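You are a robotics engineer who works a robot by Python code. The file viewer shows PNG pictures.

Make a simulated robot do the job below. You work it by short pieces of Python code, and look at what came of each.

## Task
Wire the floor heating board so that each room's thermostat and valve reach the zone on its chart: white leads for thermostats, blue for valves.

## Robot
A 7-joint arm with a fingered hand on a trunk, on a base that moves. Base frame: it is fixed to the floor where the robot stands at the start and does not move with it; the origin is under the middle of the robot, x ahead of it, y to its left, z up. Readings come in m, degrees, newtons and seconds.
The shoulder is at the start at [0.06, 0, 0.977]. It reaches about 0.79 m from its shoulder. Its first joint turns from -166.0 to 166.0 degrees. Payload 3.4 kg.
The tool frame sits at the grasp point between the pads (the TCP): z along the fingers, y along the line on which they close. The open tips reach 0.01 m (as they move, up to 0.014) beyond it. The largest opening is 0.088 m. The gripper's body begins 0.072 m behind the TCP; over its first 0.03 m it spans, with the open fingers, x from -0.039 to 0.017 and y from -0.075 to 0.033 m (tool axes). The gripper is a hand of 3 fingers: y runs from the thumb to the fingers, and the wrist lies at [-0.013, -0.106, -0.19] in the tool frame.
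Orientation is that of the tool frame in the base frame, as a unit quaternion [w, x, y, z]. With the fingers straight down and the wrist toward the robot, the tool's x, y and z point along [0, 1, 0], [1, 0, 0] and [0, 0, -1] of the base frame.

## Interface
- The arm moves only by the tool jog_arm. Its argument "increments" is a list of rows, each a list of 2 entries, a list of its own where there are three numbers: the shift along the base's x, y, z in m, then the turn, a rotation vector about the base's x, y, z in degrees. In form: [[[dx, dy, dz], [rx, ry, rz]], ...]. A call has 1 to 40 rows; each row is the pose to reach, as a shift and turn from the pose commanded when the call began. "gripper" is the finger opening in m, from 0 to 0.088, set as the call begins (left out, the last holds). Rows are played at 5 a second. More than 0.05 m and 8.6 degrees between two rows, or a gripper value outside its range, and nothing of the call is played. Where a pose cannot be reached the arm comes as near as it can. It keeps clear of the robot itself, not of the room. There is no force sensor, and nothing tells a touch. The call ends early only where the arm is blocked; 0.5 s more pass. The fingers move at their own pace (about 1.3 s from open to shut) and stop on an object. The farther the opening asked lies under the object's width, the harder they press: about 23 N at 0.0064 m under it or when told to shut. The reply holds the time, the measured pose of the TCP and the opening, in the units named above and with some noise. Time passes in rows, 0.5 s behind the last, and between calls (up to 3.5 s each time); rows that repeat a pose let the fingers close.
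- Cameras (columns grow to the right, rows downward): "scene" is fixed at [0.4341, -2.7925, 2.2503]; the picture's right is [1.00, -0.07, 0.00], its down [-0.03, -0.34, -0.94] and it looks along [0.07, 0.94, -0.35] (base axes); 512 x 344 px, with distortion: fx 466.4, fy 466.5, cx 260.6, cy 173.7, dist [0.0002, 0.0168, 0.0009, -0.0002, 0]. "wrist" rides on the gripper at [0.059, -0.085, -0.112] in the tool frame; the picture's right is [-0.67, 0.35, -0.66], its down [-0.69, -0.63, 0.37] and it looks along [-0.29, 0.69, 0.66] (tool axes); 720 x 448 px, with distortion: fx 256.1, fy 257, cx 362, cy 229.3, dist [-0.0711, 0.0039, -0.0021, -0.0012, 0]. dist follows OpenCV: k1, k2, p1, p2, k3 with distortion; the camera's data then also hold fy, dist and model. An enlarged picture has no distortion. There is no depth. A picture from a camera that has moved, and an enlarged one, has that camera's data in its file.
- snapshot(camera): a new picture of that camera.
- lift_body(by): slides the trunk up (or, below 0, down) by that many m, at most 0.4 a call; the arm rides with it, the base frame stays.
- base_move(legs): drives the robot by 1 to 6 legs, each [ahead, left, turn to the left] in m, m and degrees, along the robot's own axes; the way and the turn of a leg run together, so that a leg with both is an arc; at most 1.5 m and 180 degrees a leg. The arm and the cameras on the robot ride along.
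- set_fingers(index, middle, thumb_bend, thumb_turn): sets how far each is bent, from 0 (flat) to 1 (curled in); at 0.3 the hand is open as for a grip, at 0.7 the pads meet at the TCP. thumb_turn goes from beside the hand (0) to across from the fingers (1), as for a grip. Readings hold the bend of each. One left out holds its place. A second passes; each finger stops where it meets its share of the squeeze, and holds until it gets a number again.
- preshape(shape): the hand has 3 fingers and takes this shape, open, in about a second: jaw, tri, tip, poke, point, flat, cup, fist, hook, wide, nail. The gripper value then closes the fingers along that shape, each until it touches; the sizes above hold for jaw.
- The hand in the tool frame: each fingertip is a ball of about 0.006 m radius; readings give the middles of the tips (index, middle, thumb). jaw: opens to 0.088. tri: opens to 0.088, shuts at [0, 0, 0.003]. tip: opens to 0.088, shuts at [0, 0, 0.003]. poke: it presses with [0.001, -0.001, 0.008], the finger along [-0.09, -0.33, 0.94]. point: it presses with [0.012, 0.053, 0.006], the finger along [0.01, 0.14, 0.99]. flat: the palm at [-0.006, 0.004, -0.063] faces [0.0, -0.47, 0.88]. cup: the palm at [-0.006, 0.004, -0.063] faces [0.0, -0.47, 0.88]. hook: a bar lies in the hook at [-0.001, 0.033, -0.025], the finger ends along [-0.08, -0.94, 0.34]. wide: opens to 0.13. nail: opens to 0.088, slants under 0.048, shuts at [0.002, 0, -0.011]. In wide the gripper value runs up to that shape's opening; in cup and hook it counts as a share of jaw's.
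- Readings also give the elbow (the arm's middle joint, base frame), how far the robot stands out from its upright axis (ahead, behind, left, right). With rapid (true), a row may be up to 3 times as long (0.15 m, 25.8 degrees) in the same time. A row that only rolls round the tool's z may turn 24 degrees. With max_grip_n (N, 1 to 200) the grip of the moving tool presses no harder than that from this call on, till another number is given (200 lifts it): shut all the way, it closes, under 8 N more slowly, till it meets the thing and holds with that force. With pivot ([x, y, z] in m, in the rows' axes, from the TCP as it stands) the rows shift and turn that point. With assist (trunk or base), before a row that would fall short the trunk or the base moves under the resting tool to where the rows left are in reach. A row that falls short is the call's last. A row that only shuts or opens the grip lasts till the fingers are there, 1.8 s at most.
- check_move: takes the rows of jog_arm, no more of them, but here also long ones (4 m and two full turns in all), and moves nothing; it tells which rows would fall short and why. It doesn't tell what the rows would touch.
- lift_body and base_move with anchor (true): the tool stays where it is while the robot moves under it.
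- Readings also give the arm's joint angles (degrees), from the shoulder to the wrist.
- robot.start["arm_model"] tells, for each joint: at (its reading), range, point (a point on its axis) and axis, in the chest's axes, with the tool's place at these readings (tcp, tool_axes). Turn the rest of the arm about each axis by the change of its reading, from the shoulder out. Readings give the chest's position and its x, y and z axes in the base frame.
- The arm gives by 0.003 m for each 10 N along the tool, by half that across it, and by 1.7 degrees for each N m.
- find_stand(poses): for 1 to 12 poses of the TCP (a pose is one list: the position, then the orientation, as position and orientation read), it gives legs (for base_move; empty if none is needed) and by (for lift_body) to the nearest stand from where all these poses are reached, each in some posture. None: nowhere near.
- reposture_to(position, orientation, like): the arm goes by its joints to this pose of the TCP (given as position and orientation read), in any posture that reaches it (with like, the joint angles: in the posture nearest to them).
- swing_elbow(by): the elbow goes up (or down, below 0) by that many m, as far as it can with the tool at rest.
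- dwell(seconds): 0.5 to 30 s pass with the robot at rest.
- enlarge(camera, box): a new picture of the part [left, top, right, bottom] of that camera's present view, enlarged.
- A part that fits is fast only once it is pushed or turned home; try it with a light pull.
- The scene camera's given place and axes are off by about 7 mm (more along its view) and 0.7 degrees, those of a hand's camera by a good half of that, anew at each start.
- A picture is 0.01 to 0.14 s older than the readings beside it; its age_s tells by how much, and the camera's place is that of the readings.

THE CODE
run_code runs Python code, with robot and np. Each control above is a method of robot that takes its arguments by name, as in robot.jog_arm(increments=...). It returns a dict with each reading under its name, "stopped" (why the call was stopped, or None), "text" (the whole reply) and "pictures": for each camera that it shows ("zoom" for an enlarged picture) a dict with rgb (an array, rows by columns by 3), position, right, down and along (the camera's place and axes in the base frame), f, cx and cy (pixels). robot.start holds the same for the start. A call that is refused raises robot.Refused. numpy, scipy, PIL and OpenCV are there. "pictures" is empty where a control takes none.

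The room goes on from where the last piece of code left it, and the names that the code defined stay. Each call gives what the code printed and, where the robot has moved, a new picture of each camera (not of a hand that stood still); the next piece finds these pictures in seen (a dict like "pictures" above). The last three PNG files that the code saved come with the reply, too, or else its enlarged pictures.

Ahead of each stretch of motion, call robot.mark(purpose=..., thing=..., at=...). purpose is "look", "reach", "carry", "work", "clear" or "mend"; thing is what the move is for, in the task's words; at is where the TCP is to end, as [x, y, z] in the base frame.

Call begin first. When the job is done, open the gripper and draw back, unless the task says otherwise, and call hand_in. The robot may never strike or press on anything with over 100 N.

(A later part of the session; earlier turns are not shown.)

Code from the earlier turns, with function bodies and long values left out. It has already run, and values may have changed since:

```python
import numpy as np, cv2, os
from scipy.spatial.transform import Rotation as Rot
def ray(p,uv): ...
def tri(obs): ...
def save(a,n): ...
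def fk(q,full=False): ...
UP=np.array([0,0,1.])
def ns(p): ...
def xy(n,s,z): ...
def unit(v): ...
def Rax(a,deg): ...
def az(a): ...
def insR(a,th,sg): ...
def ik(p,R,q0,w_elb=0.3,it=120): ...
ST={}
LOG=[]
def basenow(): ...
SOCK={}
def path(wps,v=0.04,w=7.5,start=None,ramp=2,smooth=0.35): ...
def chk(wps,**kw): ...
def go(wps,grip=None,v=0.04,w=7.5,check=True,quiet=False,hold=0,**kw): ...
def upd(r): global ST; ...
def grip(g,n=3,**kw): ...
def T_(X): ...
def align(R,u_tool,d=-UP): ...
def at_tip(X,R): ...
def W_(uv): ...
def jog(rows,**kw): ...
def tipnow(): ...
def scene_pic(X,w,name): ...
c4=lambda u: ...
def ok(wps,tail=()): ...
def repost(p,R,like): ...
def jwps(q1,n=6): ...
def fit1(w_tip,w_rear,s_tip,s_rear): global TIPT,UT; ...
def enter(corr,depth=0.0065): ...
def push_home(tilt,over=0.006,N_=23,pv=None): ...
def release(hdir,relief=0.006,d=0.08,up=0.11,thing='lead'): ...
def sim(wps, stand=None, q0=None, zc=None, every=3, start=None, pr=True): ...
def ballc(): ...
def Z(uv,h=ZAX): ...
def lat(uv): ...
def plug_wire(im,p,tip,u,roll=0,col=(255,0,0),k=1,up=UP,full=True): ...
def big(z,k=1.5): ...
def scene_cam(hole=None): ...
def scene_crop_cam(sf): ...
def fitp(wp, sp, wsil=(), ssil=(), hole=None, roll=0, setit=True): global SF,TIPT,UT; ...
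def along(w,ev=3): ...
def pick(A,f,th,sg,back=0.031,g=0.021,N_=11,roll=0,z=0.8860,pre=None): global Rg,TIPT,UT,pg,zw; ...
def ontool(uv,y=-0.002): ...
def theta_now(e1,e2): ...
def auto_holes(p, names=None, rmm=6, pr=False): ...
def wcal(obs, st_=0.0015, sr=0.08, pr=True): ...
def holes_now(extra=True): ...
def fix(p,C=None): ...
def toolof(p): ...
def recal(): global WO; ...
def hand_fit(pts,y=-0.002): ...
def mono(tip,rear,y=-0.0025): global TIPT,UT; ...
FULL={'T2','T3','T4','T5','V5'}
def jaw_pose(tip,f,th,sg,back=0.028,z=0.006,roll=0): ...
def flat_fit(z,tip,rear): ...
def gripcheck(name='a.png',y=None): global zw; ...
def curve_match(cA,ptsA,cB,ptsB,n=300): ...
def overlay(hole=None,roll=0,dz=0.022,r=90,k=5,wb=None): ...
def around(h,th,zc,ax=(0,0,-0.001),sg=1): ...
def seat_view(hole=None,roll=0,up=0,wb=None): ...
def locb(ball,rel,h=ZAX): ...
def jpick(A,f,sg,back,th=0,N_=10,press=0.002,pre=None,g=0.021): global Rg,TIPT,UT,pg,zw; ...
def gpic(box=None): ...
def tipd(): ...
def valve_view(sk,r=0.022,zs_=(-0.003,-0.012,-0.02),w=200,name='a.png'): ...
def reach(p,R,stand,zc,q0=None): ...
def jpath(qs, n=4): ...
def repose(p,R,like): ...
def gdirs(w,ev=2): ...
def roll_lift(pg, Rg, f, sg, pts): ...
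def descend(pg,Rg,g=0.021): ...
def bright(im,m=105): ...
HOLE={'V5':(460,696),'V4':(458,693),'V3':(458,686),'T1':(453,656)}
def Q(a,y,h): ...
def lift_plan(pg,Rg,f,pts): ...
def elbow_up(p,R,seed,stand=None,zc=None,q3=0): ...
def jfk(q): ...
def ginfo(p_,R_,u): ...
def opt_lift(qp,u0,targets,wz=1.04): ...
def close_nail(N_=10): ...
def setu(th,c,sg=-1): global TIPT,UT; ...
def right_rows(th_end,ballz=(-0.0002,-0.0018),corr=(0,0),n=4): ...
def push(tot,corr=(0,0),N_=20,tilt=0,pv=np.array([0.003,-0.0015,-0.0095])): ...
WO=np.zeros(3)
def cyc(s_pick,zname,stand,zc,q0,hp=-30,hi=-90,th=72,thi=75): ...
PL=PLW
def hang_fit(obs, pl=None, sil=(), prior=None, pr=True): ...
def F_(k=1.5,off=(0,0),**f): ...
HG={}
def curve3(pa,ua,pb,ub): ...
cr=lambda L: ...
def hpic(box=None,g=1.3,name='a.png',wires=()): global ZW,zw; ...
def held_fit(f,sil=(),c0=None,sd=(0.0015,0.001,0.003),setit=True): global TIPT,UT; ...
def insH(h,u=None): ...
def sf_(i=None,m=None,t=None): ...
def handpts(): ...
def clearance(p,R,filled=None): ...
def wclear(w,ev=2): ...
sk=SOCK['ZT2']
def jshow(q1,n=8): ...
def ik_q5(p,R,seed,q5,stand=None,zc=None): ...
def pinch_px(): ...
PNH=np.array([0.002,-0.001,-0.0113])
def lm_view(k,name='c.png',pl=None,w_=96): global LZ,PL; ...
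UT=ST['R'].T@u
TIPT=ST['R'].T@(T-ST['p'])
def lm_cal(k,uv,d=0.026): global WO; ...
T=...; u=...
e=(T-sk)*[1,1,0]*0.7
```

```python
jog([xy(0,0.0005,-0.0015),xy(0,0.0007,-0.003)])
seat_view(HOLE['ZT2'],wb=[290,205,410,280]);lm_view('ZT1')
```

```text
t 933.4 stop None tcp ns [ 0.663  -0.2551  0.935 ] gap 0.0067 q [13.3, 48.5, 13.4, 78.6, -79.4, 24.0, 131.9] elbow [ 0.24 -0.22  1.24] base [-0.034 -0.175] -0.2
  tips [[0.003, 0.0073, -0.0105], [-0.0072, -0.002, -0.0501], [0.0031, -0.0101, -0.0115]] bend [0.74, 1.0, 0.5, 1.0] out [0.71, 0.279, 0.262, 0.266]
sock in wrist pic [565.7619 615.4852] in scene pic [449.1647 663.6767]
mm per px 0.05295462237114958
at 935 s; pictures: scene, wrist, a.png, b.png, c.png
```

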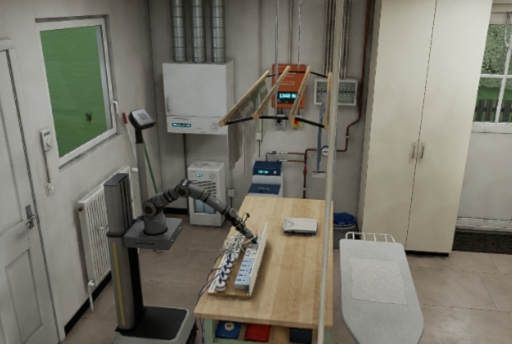

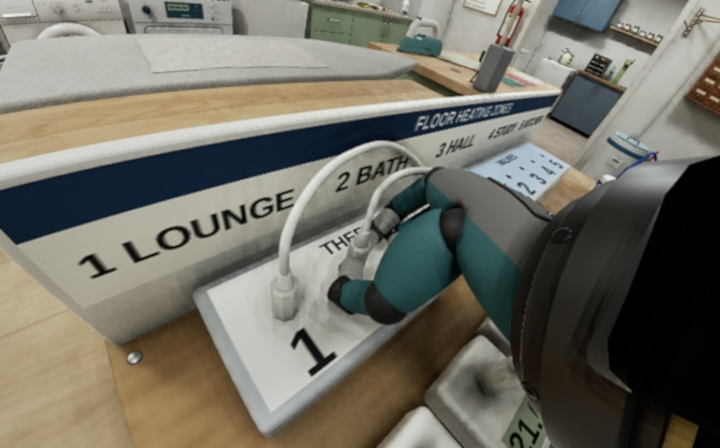

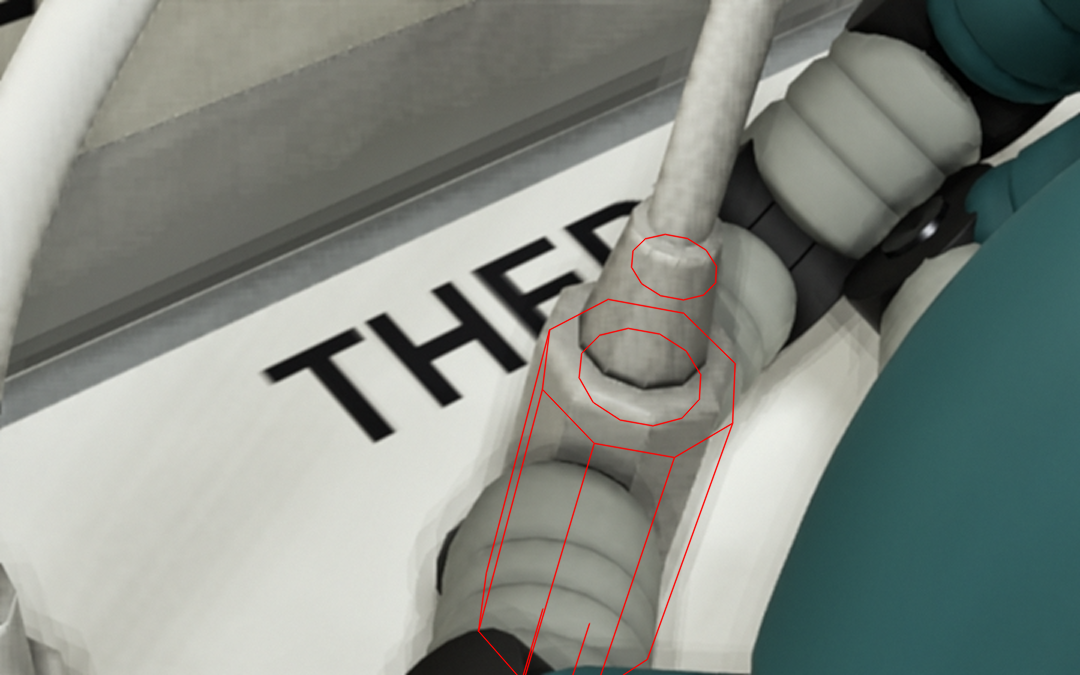

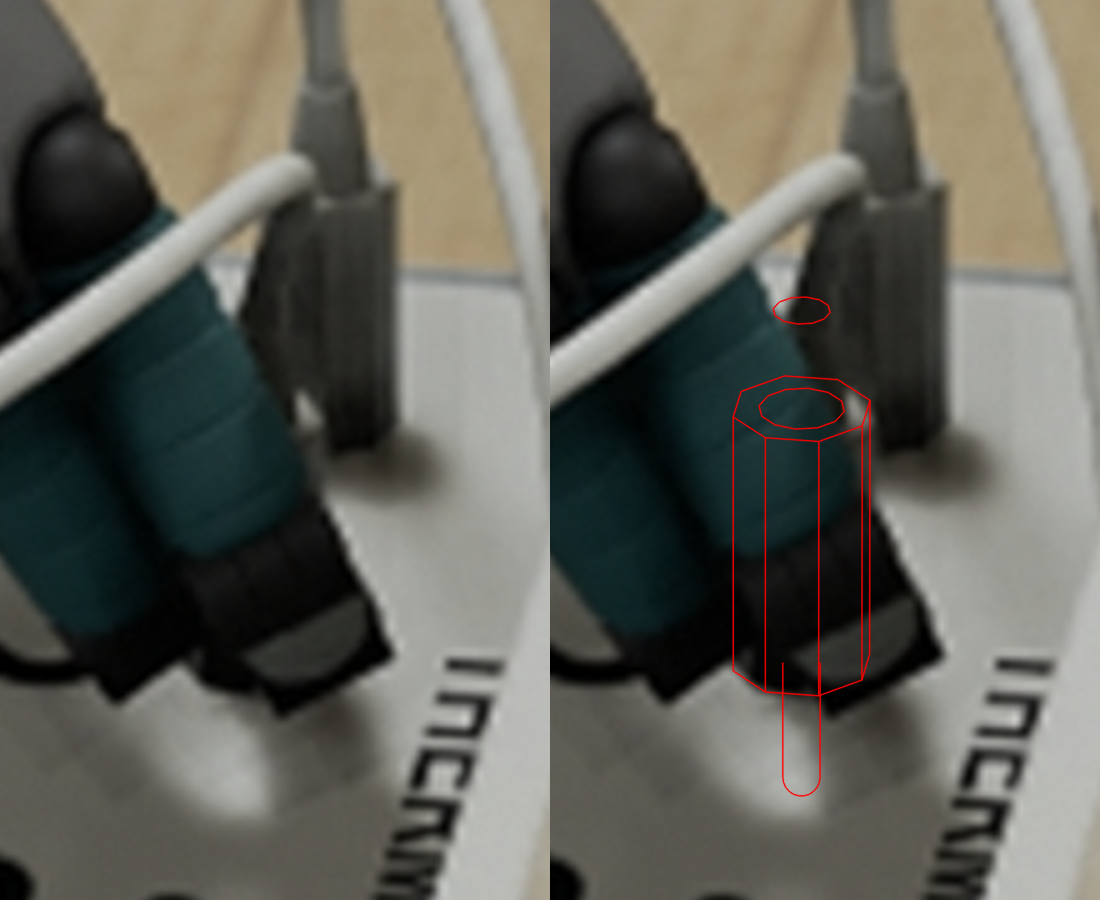

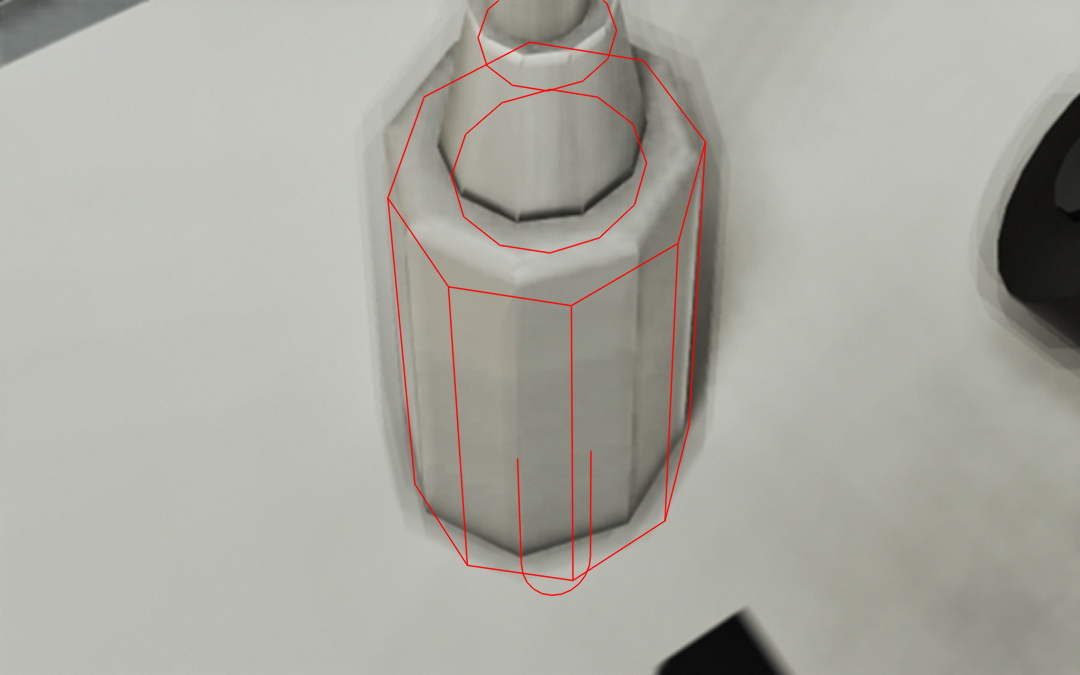

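```python
FULL.add('ZT2')
R0_=ST['R'];p0=ST['p'].copy()
robot.mark(purpose='clear',thing='white lead from the BATH thermostat',at=xy(0.55,-0.23,1.07).tolist())
upd(robot.jog_arm(increments=[[[0,0,0.0035],[0,0,0]],[[0,0,0.005],[0,0,0]]],gripper=0.021))
go([(ST['p']+az(-20)*0.020+[0,0,0.018],R0_),(xy(0.60,-0.25,1.02),R0_),(xy(0.52,-0.22,1.08),R0_)],v=0.035)
WO=np.zeros(3)
s=scene_pic(xy(0.60,-0.3,0.95),70,'b.png')
L=[l for l in LOG if 740<l['time_s']<790]
ims=[cv2.resize(l['w']['rgb'][220:440,0:160],None,fx=3,fy=3,interpolation=cv2.INTER_CUBIC) for l in(L[0],L[1],L[2])];save(np.clip(np.hstack(ims)*1.4,0,255).astype(np.uint8),'a.png');print([l['time_s'] for l in L[:3]])
```

```text
t 938.2 stop None tcp ns [ 0.52   -0.2184  1.0804] gap 0.0219 q [23.5, 4.3, 24.3, 114.3, -54.9, 26.7, 115.6] elbow [ 0.08 -0.18  1.35] base [-0.034 -0.175] -0.2
  tips [[0.0019, 0.0176, -0.0102], [-0.0073, -0.0032, -0.0404], [0.0008, -0.0172, -0.011]] bend [0.71, 0.93, 0.5, 1.0] out [0.57, 0.279, 0.262, 0.266]
  err mm [0.  1.6 0.4] deg [ 0.2  -0.08 -0.07] rows 9
[741.5, 750.5, 755.9]
at 938 s; pictures: scene, wrist, b.png, a.png
```

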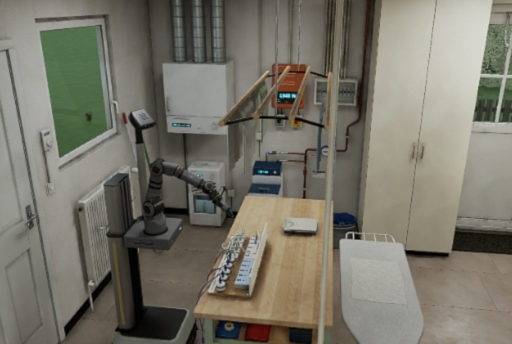

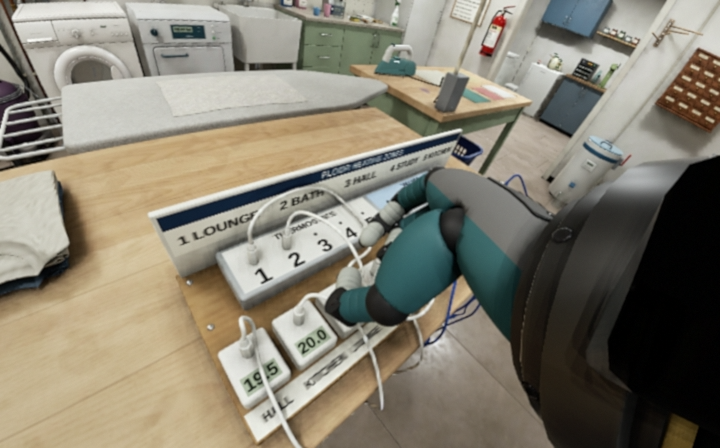

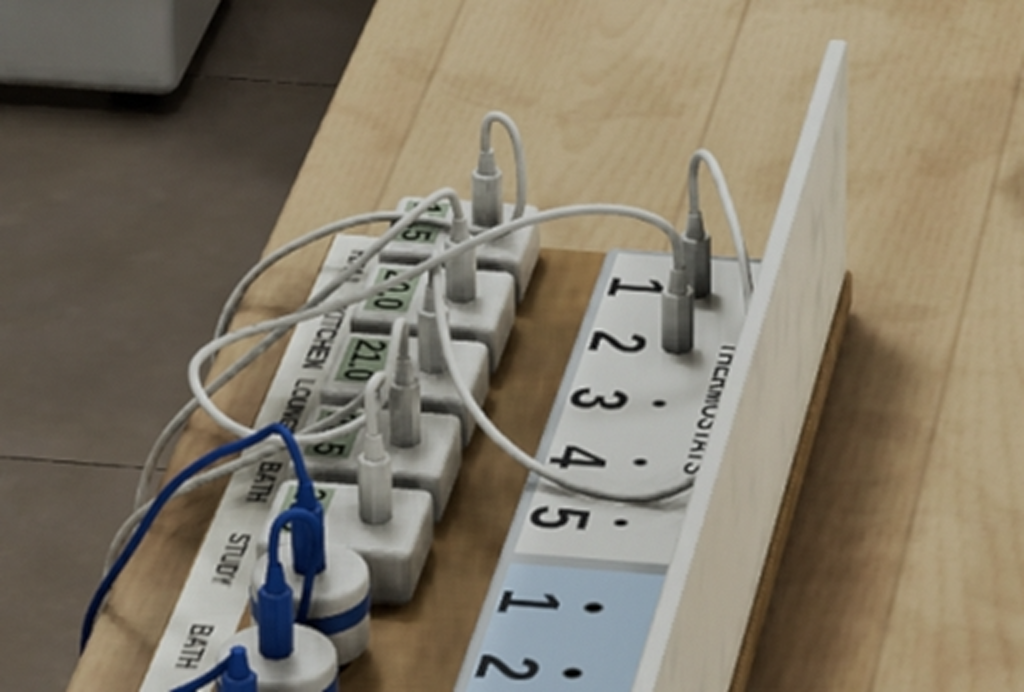

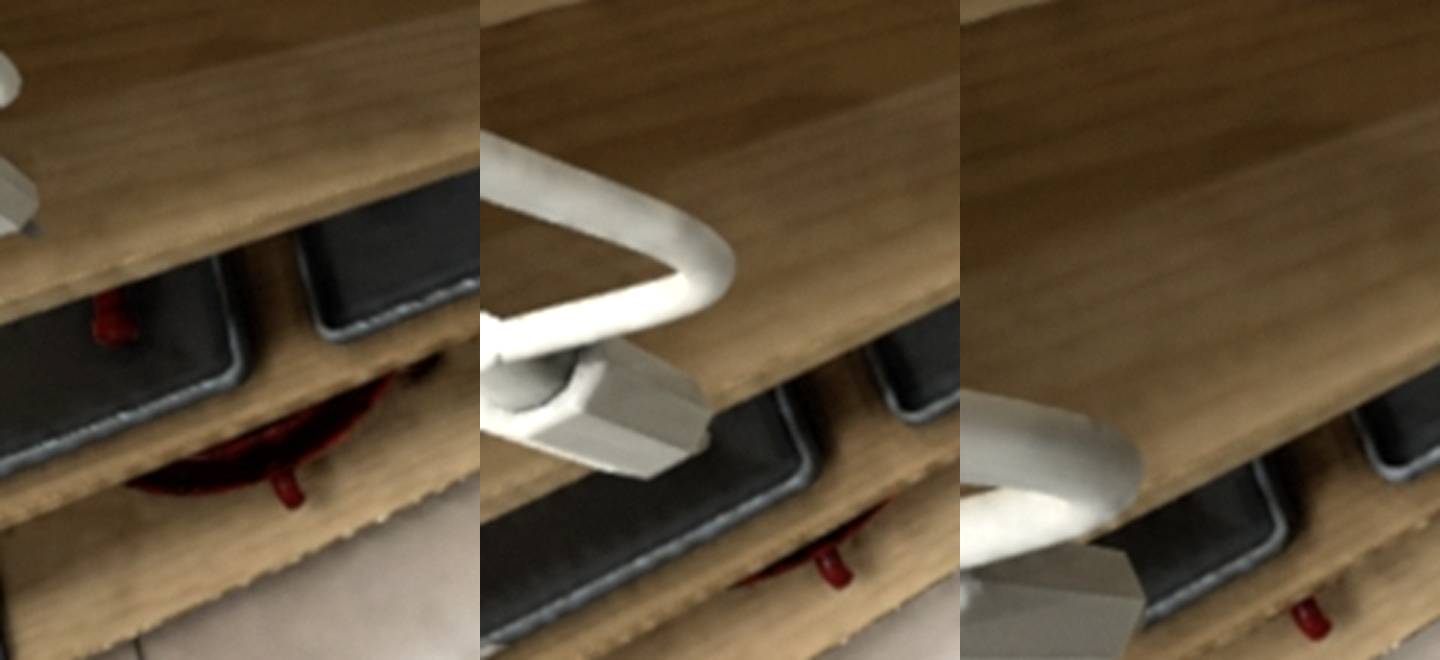

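```python
P0,P1,P2=[fix(l['w']) for l in L[:3]]
X,e=tri([(P0,(10.2,296.7)),(P1,(74.3,367.3))]);print('tip',ns(X),e)
K,e=tri([(P0,(0,247)),(P1,(76,309)),(P2,(48,376))]);print('kink',ns(K),e)
C,u=hang_fit([(P0,dict(ball=(10,296.5)),0.0005),(P1,dict(ball=(74,367),rear=(16.5,345.5),front=(58,360)),0.0005)],prior=(X+[0,0,0.025],np.array([0.02,0.02,0.02])));HG['T1']=(C,u)
Rg=align(insR(-20,58,-1),unit([-np.cos(np.radians(58)),0,np.sin(np.radians(58))]),u);pg=C-u*0.002-Rg@PNH;pre=pg+az(-20)*0.04+[0,0,0.015]
w=[(xy(0.42,-0.2,1.03),insR(-25,60,-1)),(xy(0.39,-0.19,0.88),Rg),(pre+xy(-0.02,0,0.05),Rg),(pre,Rg)]
sim(w);chk(w)
```

```text
tip [ 0.4587 -0.1803  0.6554] [0.0001311488304967825, 0.00013114883049663843]
kink [ 0.4569 -0.1981  0.7024] [0.00010419233371664287, 0.00019748807246054676, 0.00014800543894346124]
C [ 0.4592 -0.1796  0.679 ] u [ 0.02 -0.01 -1.  ] sd [1.3 1.  2.5] [0.02 0.02 0.01] cost 1.1
0 [ 23.   2.  24. 117. -55.  26. 116.] err 0.000 elb [ 0.07 -0.18  1.35] wr [ 0.36 -0.17  1.23]
3 [ 23. -11.  28. 138. -60.  24. 131.] err 0.000 elb [ 0.01 -0.15  1.35] wr [ 0.28 -0.15  1.19]
6 [  38.   14.   49.  147. -113.   43.  172.] err 0.002 elb [ 0.11 -0.21  1.34] wr [ 0.25 -0.13  1.07]
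9 [  62.   84.   56.  139. -155.   89.  172.] err 0.000 elb [ 0.17 -0.39  1.1 ] wr [ 0.25 -0.13  0.95]
12 [  55.   98.   46.  119. -164.   83.  172.] err 0.013 elb [ 0.19 -0.37  1.03] wr [ 0.28 -0.13  0.85]
13 [  54.   99.   45.  116. -164.   82.  172.] err 0.015 elb [ 0.2  -0.37  1.02] wr [ 0.28 -0.13  0.84]
14 would fall short: row 6, 7, 8, 9, 10, 11, 12, 13, 14 (row 6: joint 4, 7 at its end (1 is at the shoulder); short by 0.014 m and 1.0 degrees; another posture of the arm reaches the last pose; with assist the robot looks for a place from which the rows are in reach)
fingertips at the last pose, as now bent (base frame): [[0.373, -0.296, 0.694], [0.347, -0.279, 0.714], [0.367, -0.263, 0.694]]
at 942 s; pictures: scene, wrist
```

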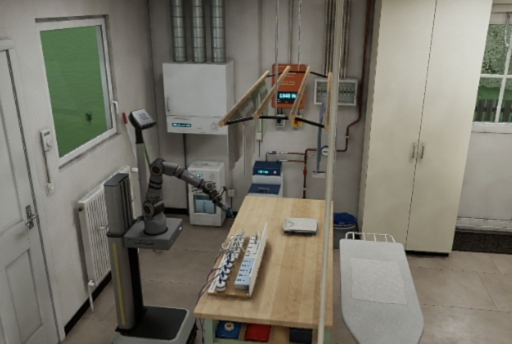

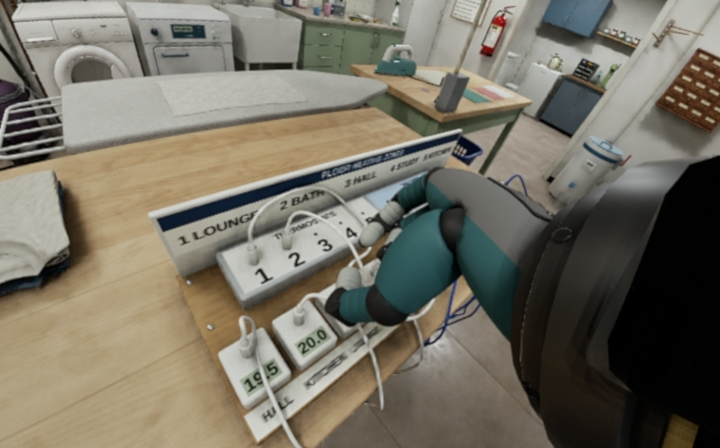

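```python
QR=np.array(robot.start['arm_model']['range'])
def sim2(wps,q0=None,stand=None,zc=None,v=0.04):
    q=np.radians(ST['joint angles'] if q0 is None else q0);b=basenow() if stand is None else stand
    Rc=Rax(UP,b[2]-12.2);pc=xy(b[0],b[1],ST['chest position'][2] if zc is None else zc)
    p_,R_=fk(q);p0,R0_=Rc@p_+pc,Rc@R_;rows=path(wps,v=v,start=(p0,R0_));Q=[np.degrees(q)];E=0
    for d,w_ in rows:
        q,e,er,ps=ik(Rc.T@(p0+d-pc),Rc.T@Rot.from_rotvec(np.radians(w_)).as_matrix()@R0_,q,0,12);Q.append(np.degrees(q));E=max(E,e)
    Q=np.array(Q);mg=min((Q-QR[:,0]).min(),(QR[:,1]-Q).min());D=np.abs(np.diff(Q,axis=0))
    return dict(q=Q[-1].round().tolist(),err=round(E,4),margin=round(mg),jump=round(D.max()),travel=round(D.sum()))
import itertools,time
t0=time.time();res=[]
for s_,h_,th_ in itertools.product((-0.22,-0.30),(-35,-50,-65),(62,72)):
    w=[(xy(0.43,s_,1.04),insR(h_,th_,-1)),(xy(0.40,s_,0.90),insR(h_+8,th_,-1)),(pre+xy(-0.02,-0.02,0.06),Rg),(pre,Rg)]
    r=sim2(w);print(s_,h_,th_,r)
print(time.time()-t0)
```

```text
-0.22 -35 62 {'q': [54.0, 99.0, 45.0, 116.0, -164.0, 82.0, 172.0], 'err': np.float64(0.0148), 'margin': 0, 'jump': 37, 'travel': 614}
-0.22 -35 72 {'q': [54.0, 99.0, 45.0, 116.0, -164.0, 82.0, 172.0], 'err': np.float64(0.0148), 'margin': 0, 'jump': 25, 'travel': 556}
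-0.22 -50 62 {'q': [10.0, 72.0, 16.0, 116.0, 36.0, -63.0, 36.0], 'err': np.float64(0.0018), 'margin': 0, 'jump': 28, 'travel': 558}
-0.22 -50 72 {'q': [54.0, 99.0, 45.0, 116.0, -164.0, 82.0, 172.0], 'err': np.float64(0.0148), 'margin': 0, 'jump': 51, 'travel': 717}
-0.22 -65 62 {'q': [-81.0, 107.0, -48.0, 116.0, 164.0, 20.0, 0.0], 'err': np.float64(0.0314), 'margin': 0, 'jump': 37, 'travel': 1023}
-0.22 -65 72 {'q': [9.0, 72.0, 15.0, 116.0, 37.0, -62.0, 37.0], 'err': np.float64(0.0003), 'margin': 3, 'jump': 49, 'travel': 804}
-0.3 -35 62 {'q': [126.0, -83.0, 146.0, 116.0, 35.0, -27.0, 99.0], 'err': np.float64(0.0), 'margin': 1, 'jump': 60, 'travel': 709}
-0.3 -35 72 {'q': [54.0, 99.0, 45.0, 116.0, -164.0, 82.0, 172.0], 'err': np.float64(0.0148), 'margin': 0, 'jump': 32, 'travel': 651}
-0.3 -50 62 {'q': [-81.0, 107.0, -48.0, 116.0, 164.0, 20.0, 0.0], 'err': np.float64(0.0305), 'margin': 0, 'jump': 49, 'travel': 1012}
-0.3 -50 72 {'q': [-5.0, 70.0, 4.0, 116.0, 40.0, -55.0, 47.0], 'err': np.float64(0.0003), 'margin': 6, 'jump': 31, 'travel': 556}
-0.3 -65 62 {'q': [-81.0, 107.0, -48.0, 116.0, 164.0, 20.0, 0.0], 'err': np.float64(0.1119), 'margin': 0, 'jump': 54, 'travel': 1046}
-0.3 -65 72 {'q': [-81.0, 107.0, -48.0, 116.0, 164.0, 20.0, 0.0], 'err': np.float64(0.0431), 'margin': 0, 'jump': 48, 'travel': 1059}
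0.7217559814453125
at 942 s; pictures: none, as the robot has not moved
```

```python
def search(ranges,tail,sg=-1,q0=None,n=250,head=(),stand=None,zc=None,want=None,seed=0):
    rs=np.random.RandomState(seed);Rn=np.array(ranges,float);lo,hi=Rn[...,0],Rn[...,1]
    def mk(x): return list(head)+[(xy(*a[:3]),insR(a[3],a[4],sg)) for a in x]+list(tail)
    def cost(x):
        r=sim2(mk(x),q0,stand,zc);return r['travel']+8*r['jump']+r['err']*1e5+60*max(6-r['margin'],0)+(want(r['q']) if want else 0),r
    best=None
    for i in range(n):
        x=lo+(hi-lo)*rs.rand(*lo.shape) if i<n*0.4 else np.clip(best[1]+(hi-lo)*rs.randn(*lo.shape)*0.12,lo,hi)
        c,r=cost(x)
        if best is None or c<best[0]: best=(c,x,r)
    print(best[1].round(3).tolist(),best[2]);return mk(best[1]),best[2]
t0=time.time()
w,r=search([[(0.40,0.46),(-0.30,-0.15),(1.03,1.07),(-70,-10),(55,80)],[(0.38,0.405),(-0.30,-0.15),(0.87,0.93),(-55,-10),(55,75)]],[(pre+xy(-0.015,-0.01,0.05),Rg),(pre,Rg)],want=lambda q:(q[1]<0)*1000+abs(q[4])*0.5)
print(time.time()-t0);sim(w,every=2);chk(w)
```

```text
[[0.451, -0.25, 1.044, -54.405, 80.0], [0.398, -0.288, 0.875, -55.0, 72.69]] {'q': [10.0, 72.0, 16.0, 116.0, 36.0, -63.0, 36.0], 'err': np.float64(0.0), 'margin': 7, 'jump': 17, 'travel': 490}
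13.853372812271118
0 [ 24.   3.  24. 115. -52.  26. 110.] err 0.000 elb [ 0.07 -0.18  1.35] wr [ 0.37 -0.18  1.23]
2 [ 28.  -0.  24. 117. -36.  24.  82.] err 0.000 elb [ 0.06 -0.18  1.35] wr [ 0.35 -0.2   1.24]
4 [ 29.  -2.  21. 120. -22.  24.  53.] err 0.000 elb [ 0.05 -0.18  1.35] wr [ 0.34 -0.22  1.23]
6 [ 31.  -1.  17. 130. -13.  13.  37.] err 0.000 elb [ 0.05 -0.18  1.35] wr [ 0.31 -0.25  1.19]
8 [ 38.   8.  18. 137. -10.  -4.  30.] err 0.000 elb [ 0.09 -0.21  1.34] wr [ 0.28 -0.27  1.11]
10 [ 34.  23.  11. 139.  -5. -23.  25.] err 0.000 elb [ 0.14 -0.24  1.32] wr [ 0.27 -0.28  1.03]
12 [ 22.  37.  10. 140.  17. -43.  27.] err 0.000 elb [ 0.2  -0.24  1.28] wr [ 0.26 -0.22  0.97]
14 [ 14.  55.  16. 132.  34. -59.  34.] err 0.000 elb [ 0.25 -0.22  1.21] wr [ 0.26 -0.16  0.91]
16 [ 11.  69.  16. 119.  36. -63.  36.] err 0.000 elb [ 0.28 -0.21  1.15] wr [ 0.28 -0.13  0.85]
17 [ 10.  72.  16. 116.  36. -63.  36.] err 0.000 elb [ 0.28 -0.21  1.14] wr [ 0.28 -0.13  0.84]
18 every row is in reach
fingertips at the last pose, as now bent (base frame): [[0.373, -0.296, 0.694], [0.347, -0.279, 0.714], [0.367, -0.263, 0.694]]
at 945 s; pictures: scene, wrist
```

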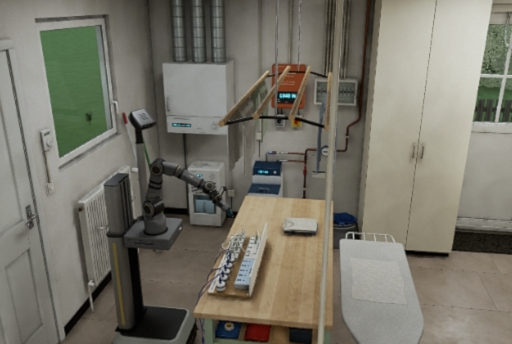

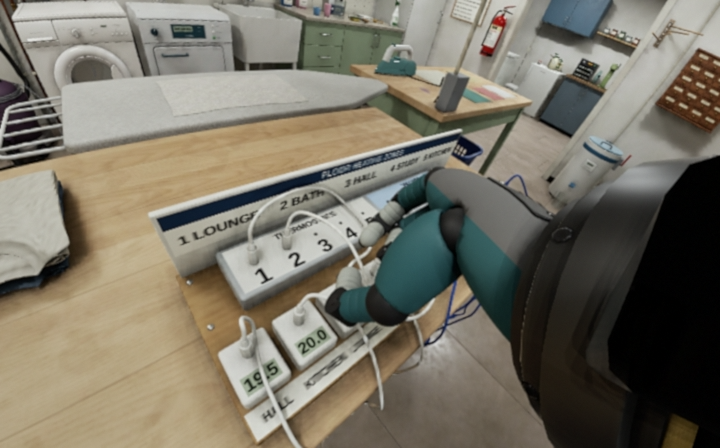

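```python
w[1]=(xy(0.388,-0.288,0.875),w[1][1]);r=sim2(w);print(r);assert r['margin']>2 and r['jump']<25
robot.mark(purpose='reach',thing='free plug of the white lead from the HALL thermostat',at=pg.tolist())
go(w,grip=0.024)
save(big(ST['w'],2),'b.png');hpic([230,150,430,275],wires=[HG['T1']]);
```

```text
{'q': [16.0, 74.0, 21.0, 116.0, 34.0, -66.0, 31.0], 'err': np.float64(0.0), 'margin': 5, 'jump': 17, 'travel': 535}
t 949.6 stop None tcp ns [ 0.4243 -0.1936  0.6856] gap 0.0242 q [36.0, 82.1, 34.9, 118.3, 25.6, -75.8, 14.2] elbow [ 0.25 -0.31  1.09] base [-0.034 -0.175] -0.2
  tips [[0.0017, 0.0176, -0.0099], [-0.0073, -0.0032, -0.0404], [0.0013, -0.0189, -0.0107]] bend [0.7, 0.93, 0.5, 1.0] out [0.471, 0.279, 0.262, 0.266]
  err mm [-1.9 -0.8  0.1] deg [-0.33 -0.06 -0.04] rows 18
at 950 s; pictures: scene, wrist, b.png, a.png
```

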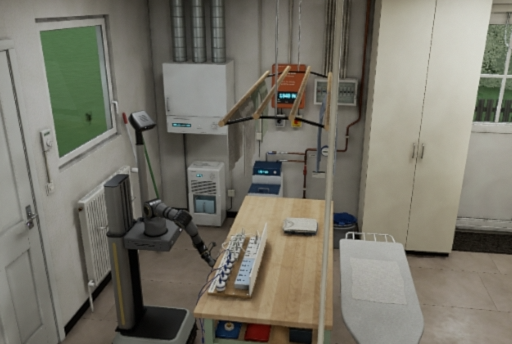

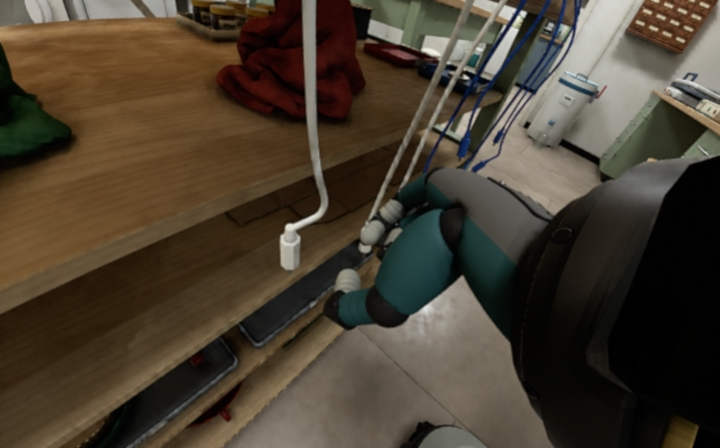

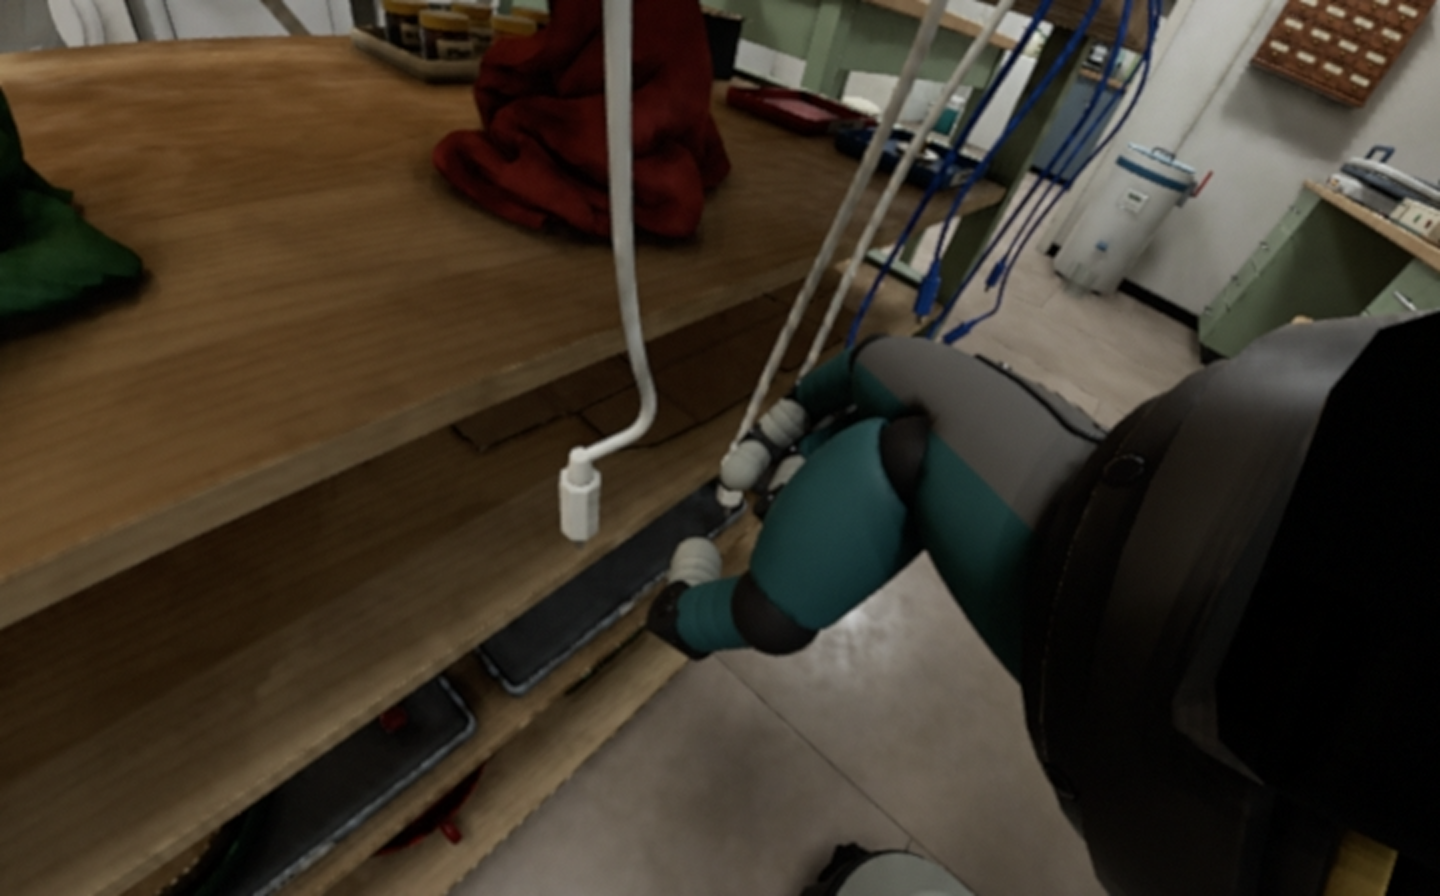

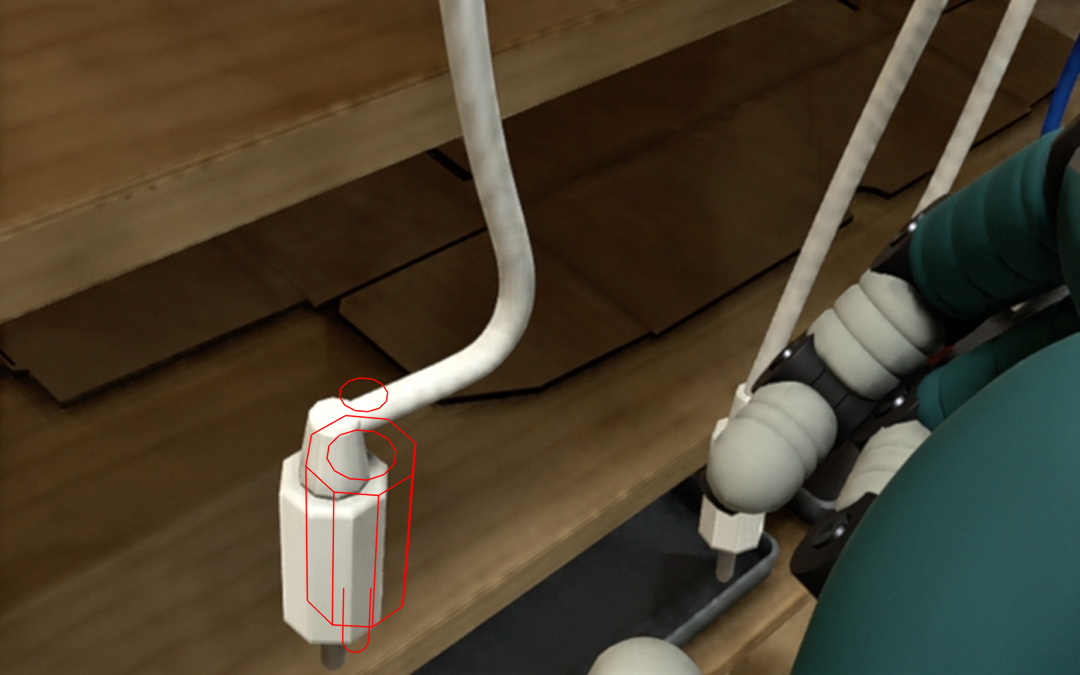

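```python
C,u=hang_fit([(ZW,F_(rel=(332,413),rear=(333,476),front=(333,612),ball=(332,657)),0.0002),(P0,dict(ball=(10,296.5)),0.0015),(P1,dict(ball=(74,367),rear=(16.5,345.5)),0.0015)],sil=[(ZW,[W_(a) for a in[(280,490),(283,620),(387,480),(383,600)]])],prior=(HG['T1'][0],np.array([0.005,0.005,0.003])))
ZP=ZW;FP=F_(rel=(332,413),rear=(333,476),front=(333,612),ball=(332,657))
Rg=align(Rg,unit([-np.cos(np.radians(58)),0,np.sin(np.radians(58))]),u);pg=C-u*0.002-Rg@PNH
go([(pg+az(-20)*0.014+[0,0,0.003],Rg),(pg,Rg)],v=0.012)
hpic([290,205,410,280],g=1.2,wires=[(C,u)]);print(T_(C),pinch_px())
```

```text
C [ 0.4613 -0.1773  0.6749] u [-0.  0. -1.] sd [0.6 0.5 1. ] [0.01 0.01 0.01] cost 9.4
t 955.4 stop None tcp ns [ 0.4667 -0.1766  0.6651] gap 0.0242 q [31.1, 86.4, 36.9, 105.9, 30.1, -69.5, 9.6] elbow [ 0.26 -0.29  1.07] base [-0.034 -0.175] -0.2
  tips [[0.0017, 0.0176, -0.0099], [-0.0073, -0.0032, -0.0404], [0.0013, -0.0189, -0.0107]] bend [0.7, 0.93, 0.5, 1.0] out [0.513, 0.279, 0.262, 0.266]
  err mm [ 1.1  0.2 -1.2] deg [ 0.38 -0.11  0.02] rows 7
[  0.7  -1.3 -11.1] [[705.0, 291.0], [518.0, 687.0]]
at 955 s; pictures: scene, wrist, a.png
```

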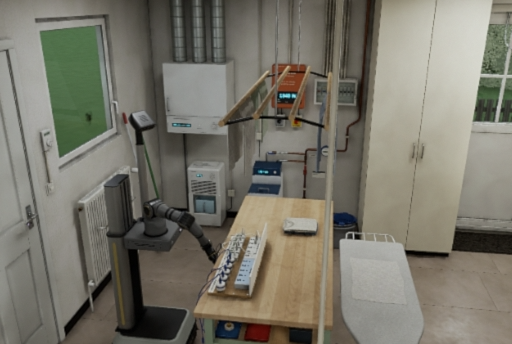

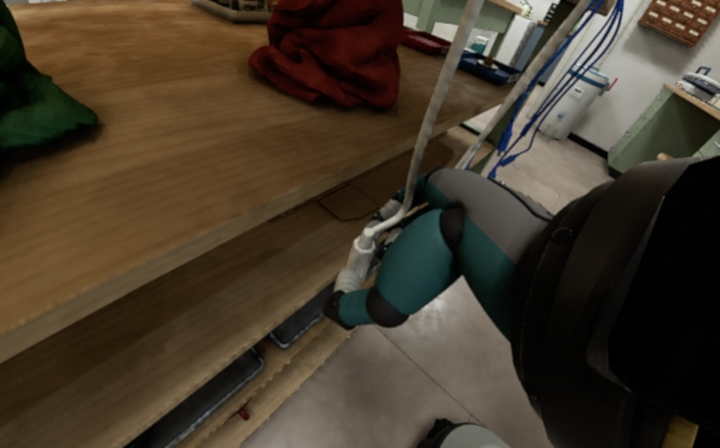

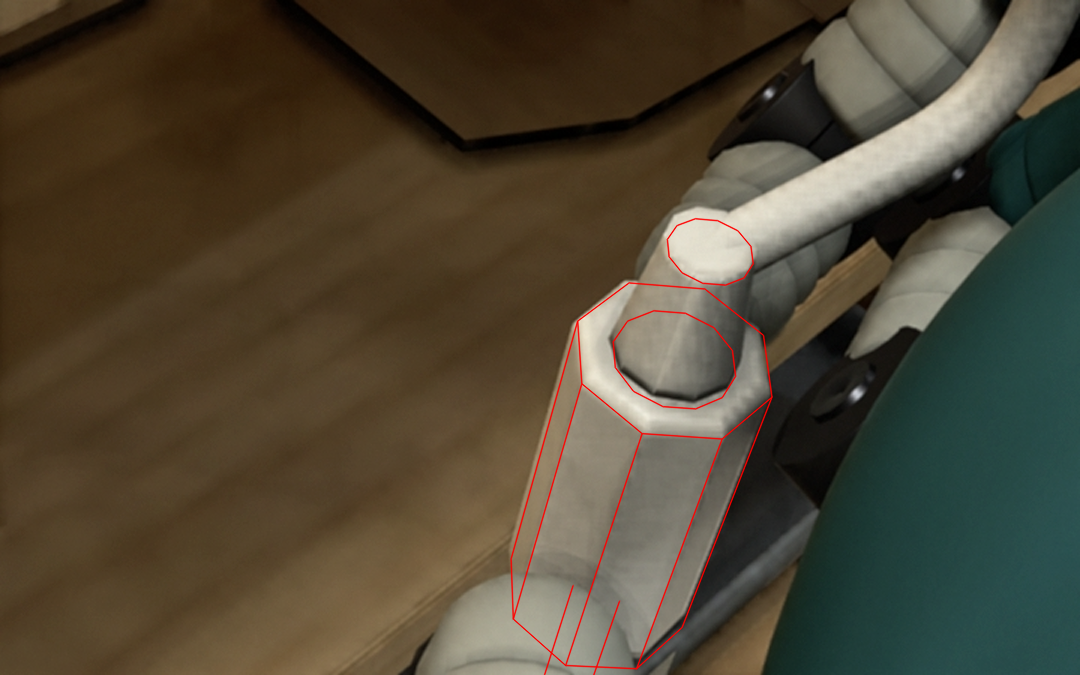

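```python
def settle_close(d,N_=10):
    global UT,TIPT
    p0=ST['p'].copy();R_=ST['R'].copy();ct=R_.T@(C-p0-d)
    if np.linalg.norm(d)>0.0004: upd(robot.jog_arm(increments=[[d.tolist(),[0,0,0]]]))
    grip(0.0,1,max_grip_n=N_);print('tipd',tipd())
    UT=R_.T@u;ct[1]=-0.002;TIPT=ct+UT*(PL['pin']+0.013)
    hpic([290,205,410,280],g=1.2,wires=[(ST['p']+ST['R']@ct,ST['R']@UT)])
LAT=np.array([0.85,0,0.53])
settle_close(ST['R']@(LAT*-0.0012)-u*0.0015)
```

```text
t 961.3 stop None tcp ns [ 0.4655 -0.1775  0.6676] gap 0.0082 q [31.3, 85.9, 36.9, 106.4, 30.3, -69.6, 9.6] elbow [ 0.26 -0.29  1.07] base [-0.034 -0.175] -0.2
  tips [[0.0023, 0.0078, -0.0096], [-0.0075, -0.0037, -0.0456], [0.0019, -0.0133, -0.0127]] bend [0.74, 0.97, 0.5, 1.0] out [0.51, 0.279, 0.262, 0.266]
tipd 21.1
at 961 s; pictures: scene, wrist, a.png
```

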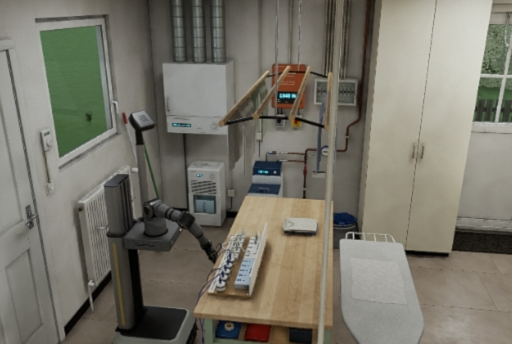

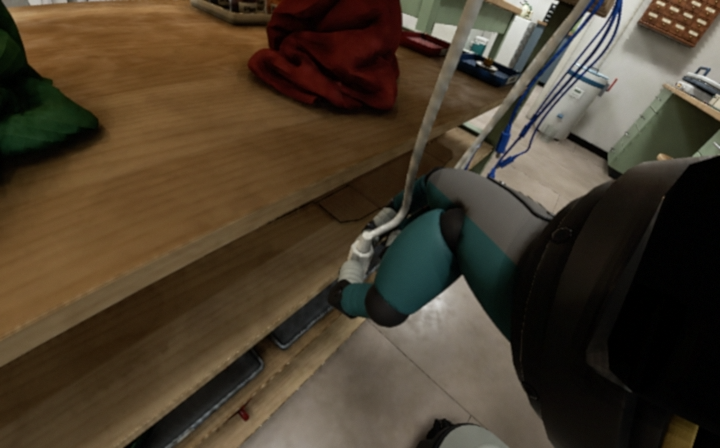

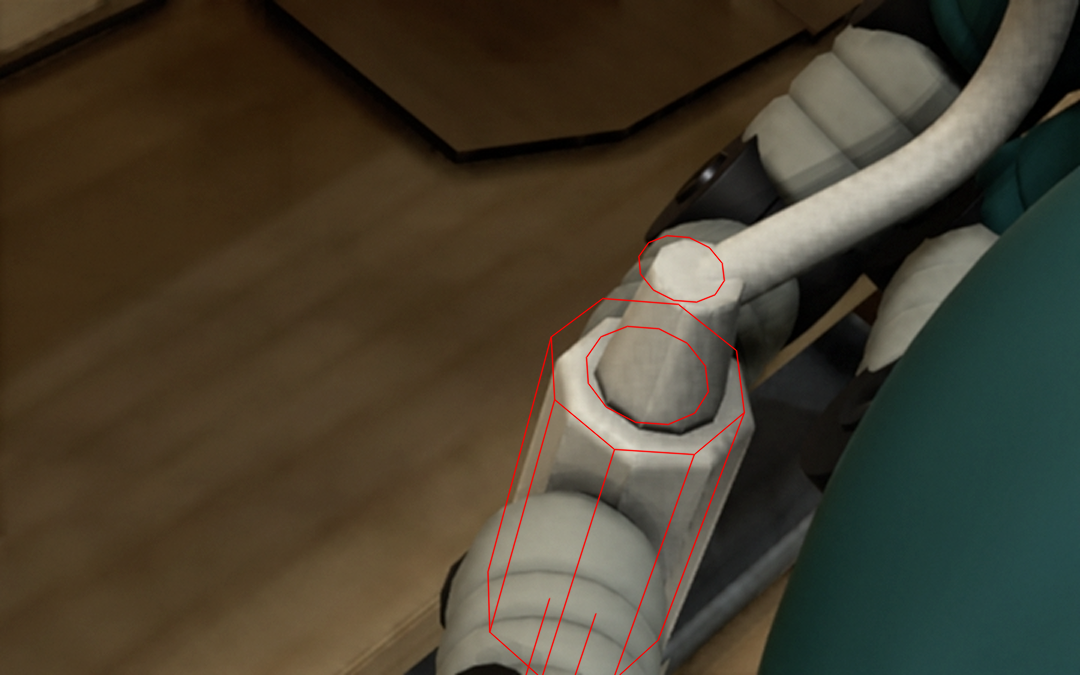

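```python
sk=SOCK['ZT3'];Ri=insH(-35);ph=at_tip(sk+[0,0,0.012],Ri);print(clearance(ph,Ri),clearance(ph-[0,0,0.027],Ri))
top=(xy(0.575,-0.29,1.13),insH(-42))
w,r=search([[(0.385,0.40),(-0.27,-0.21),(0.86,0.91),(-55,-30),(58,72)],[(0.43,0.48),(-0.29,-0.22),(1.05,1.09),(-55,-35),(58,75)]],[top,(ph+xy(-0.01,0,0.06),Ri),(ph,Ri)],head=[(xy(0.42,-0.195,0.715),Rg)],n=200)
assert r['margin']>2 and r['jump']<26 and r['err']<0.001
robot.mark(purpose='carry',thing='white lead from the HALL thermostat to thermostat zone 3',at=(sk+[0,0,0.008]).tolist())
go(w[:-2],v=0.035);print(tipd())
hpic([290,205,410,280],g=1.0,wires=[(tipnow()-ST['R']@UT*0.0265,ST['R']@UT)]);s=scene_pic(xy(0.56,-0.28,1.03),90,'b.png')
```

```text
{'ring': ('T3', 48), 'drum': ('T3', 103), 'cam': ('T2', 113), 'body': ('T3', 36), 'fing': ('chart', 19), 'brk': ('T3', 111)} {'ring': ('T3', 22), 'drum': ('T3', 78), 'cam': ('T2', 87), 'body': ('T3', 10), 'fing': ('floor', 8), 'brk': ('T3', 85)}
[[0.4, -0.27, 0.896, -39.414, 64.881], [0.439, -0.271, 1.075, -40.489, 73.778]] {'q': [161.0, -57.0, 129.0, 75.0, 72.0, 25.0, 11.0], 'err': np.float64(0.0), 'margin': 3, 'jump': 16, 'travel': 727}
t 966.4 stop None tcp ns [ 0.5756 -0.2891  1.128 ] gap 0.0068 q [140.6, -36.1, 102.0, 88.5, 64.2, 44.3, 5.2] elbow [ 0.17 -0.1   1.29] base [-0.034 -0.175] -0.2
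  tips [[0.0037, 0.0071, -0.0108], [-0.0071, -0.0026, -0.0492], [0.0015, -0.012, -0.0116]] bend [0.75, 1.0, 0.5, 1.0] out [0.636, 0.279, 0.262, 0.266]
  err mm [ 0.6  0.9 -2. ] deg [-0.12  0.16  0.07] rows 20
19.099999999999998
at 967 s; pictures: scene, wrist, a.png, b.png
```

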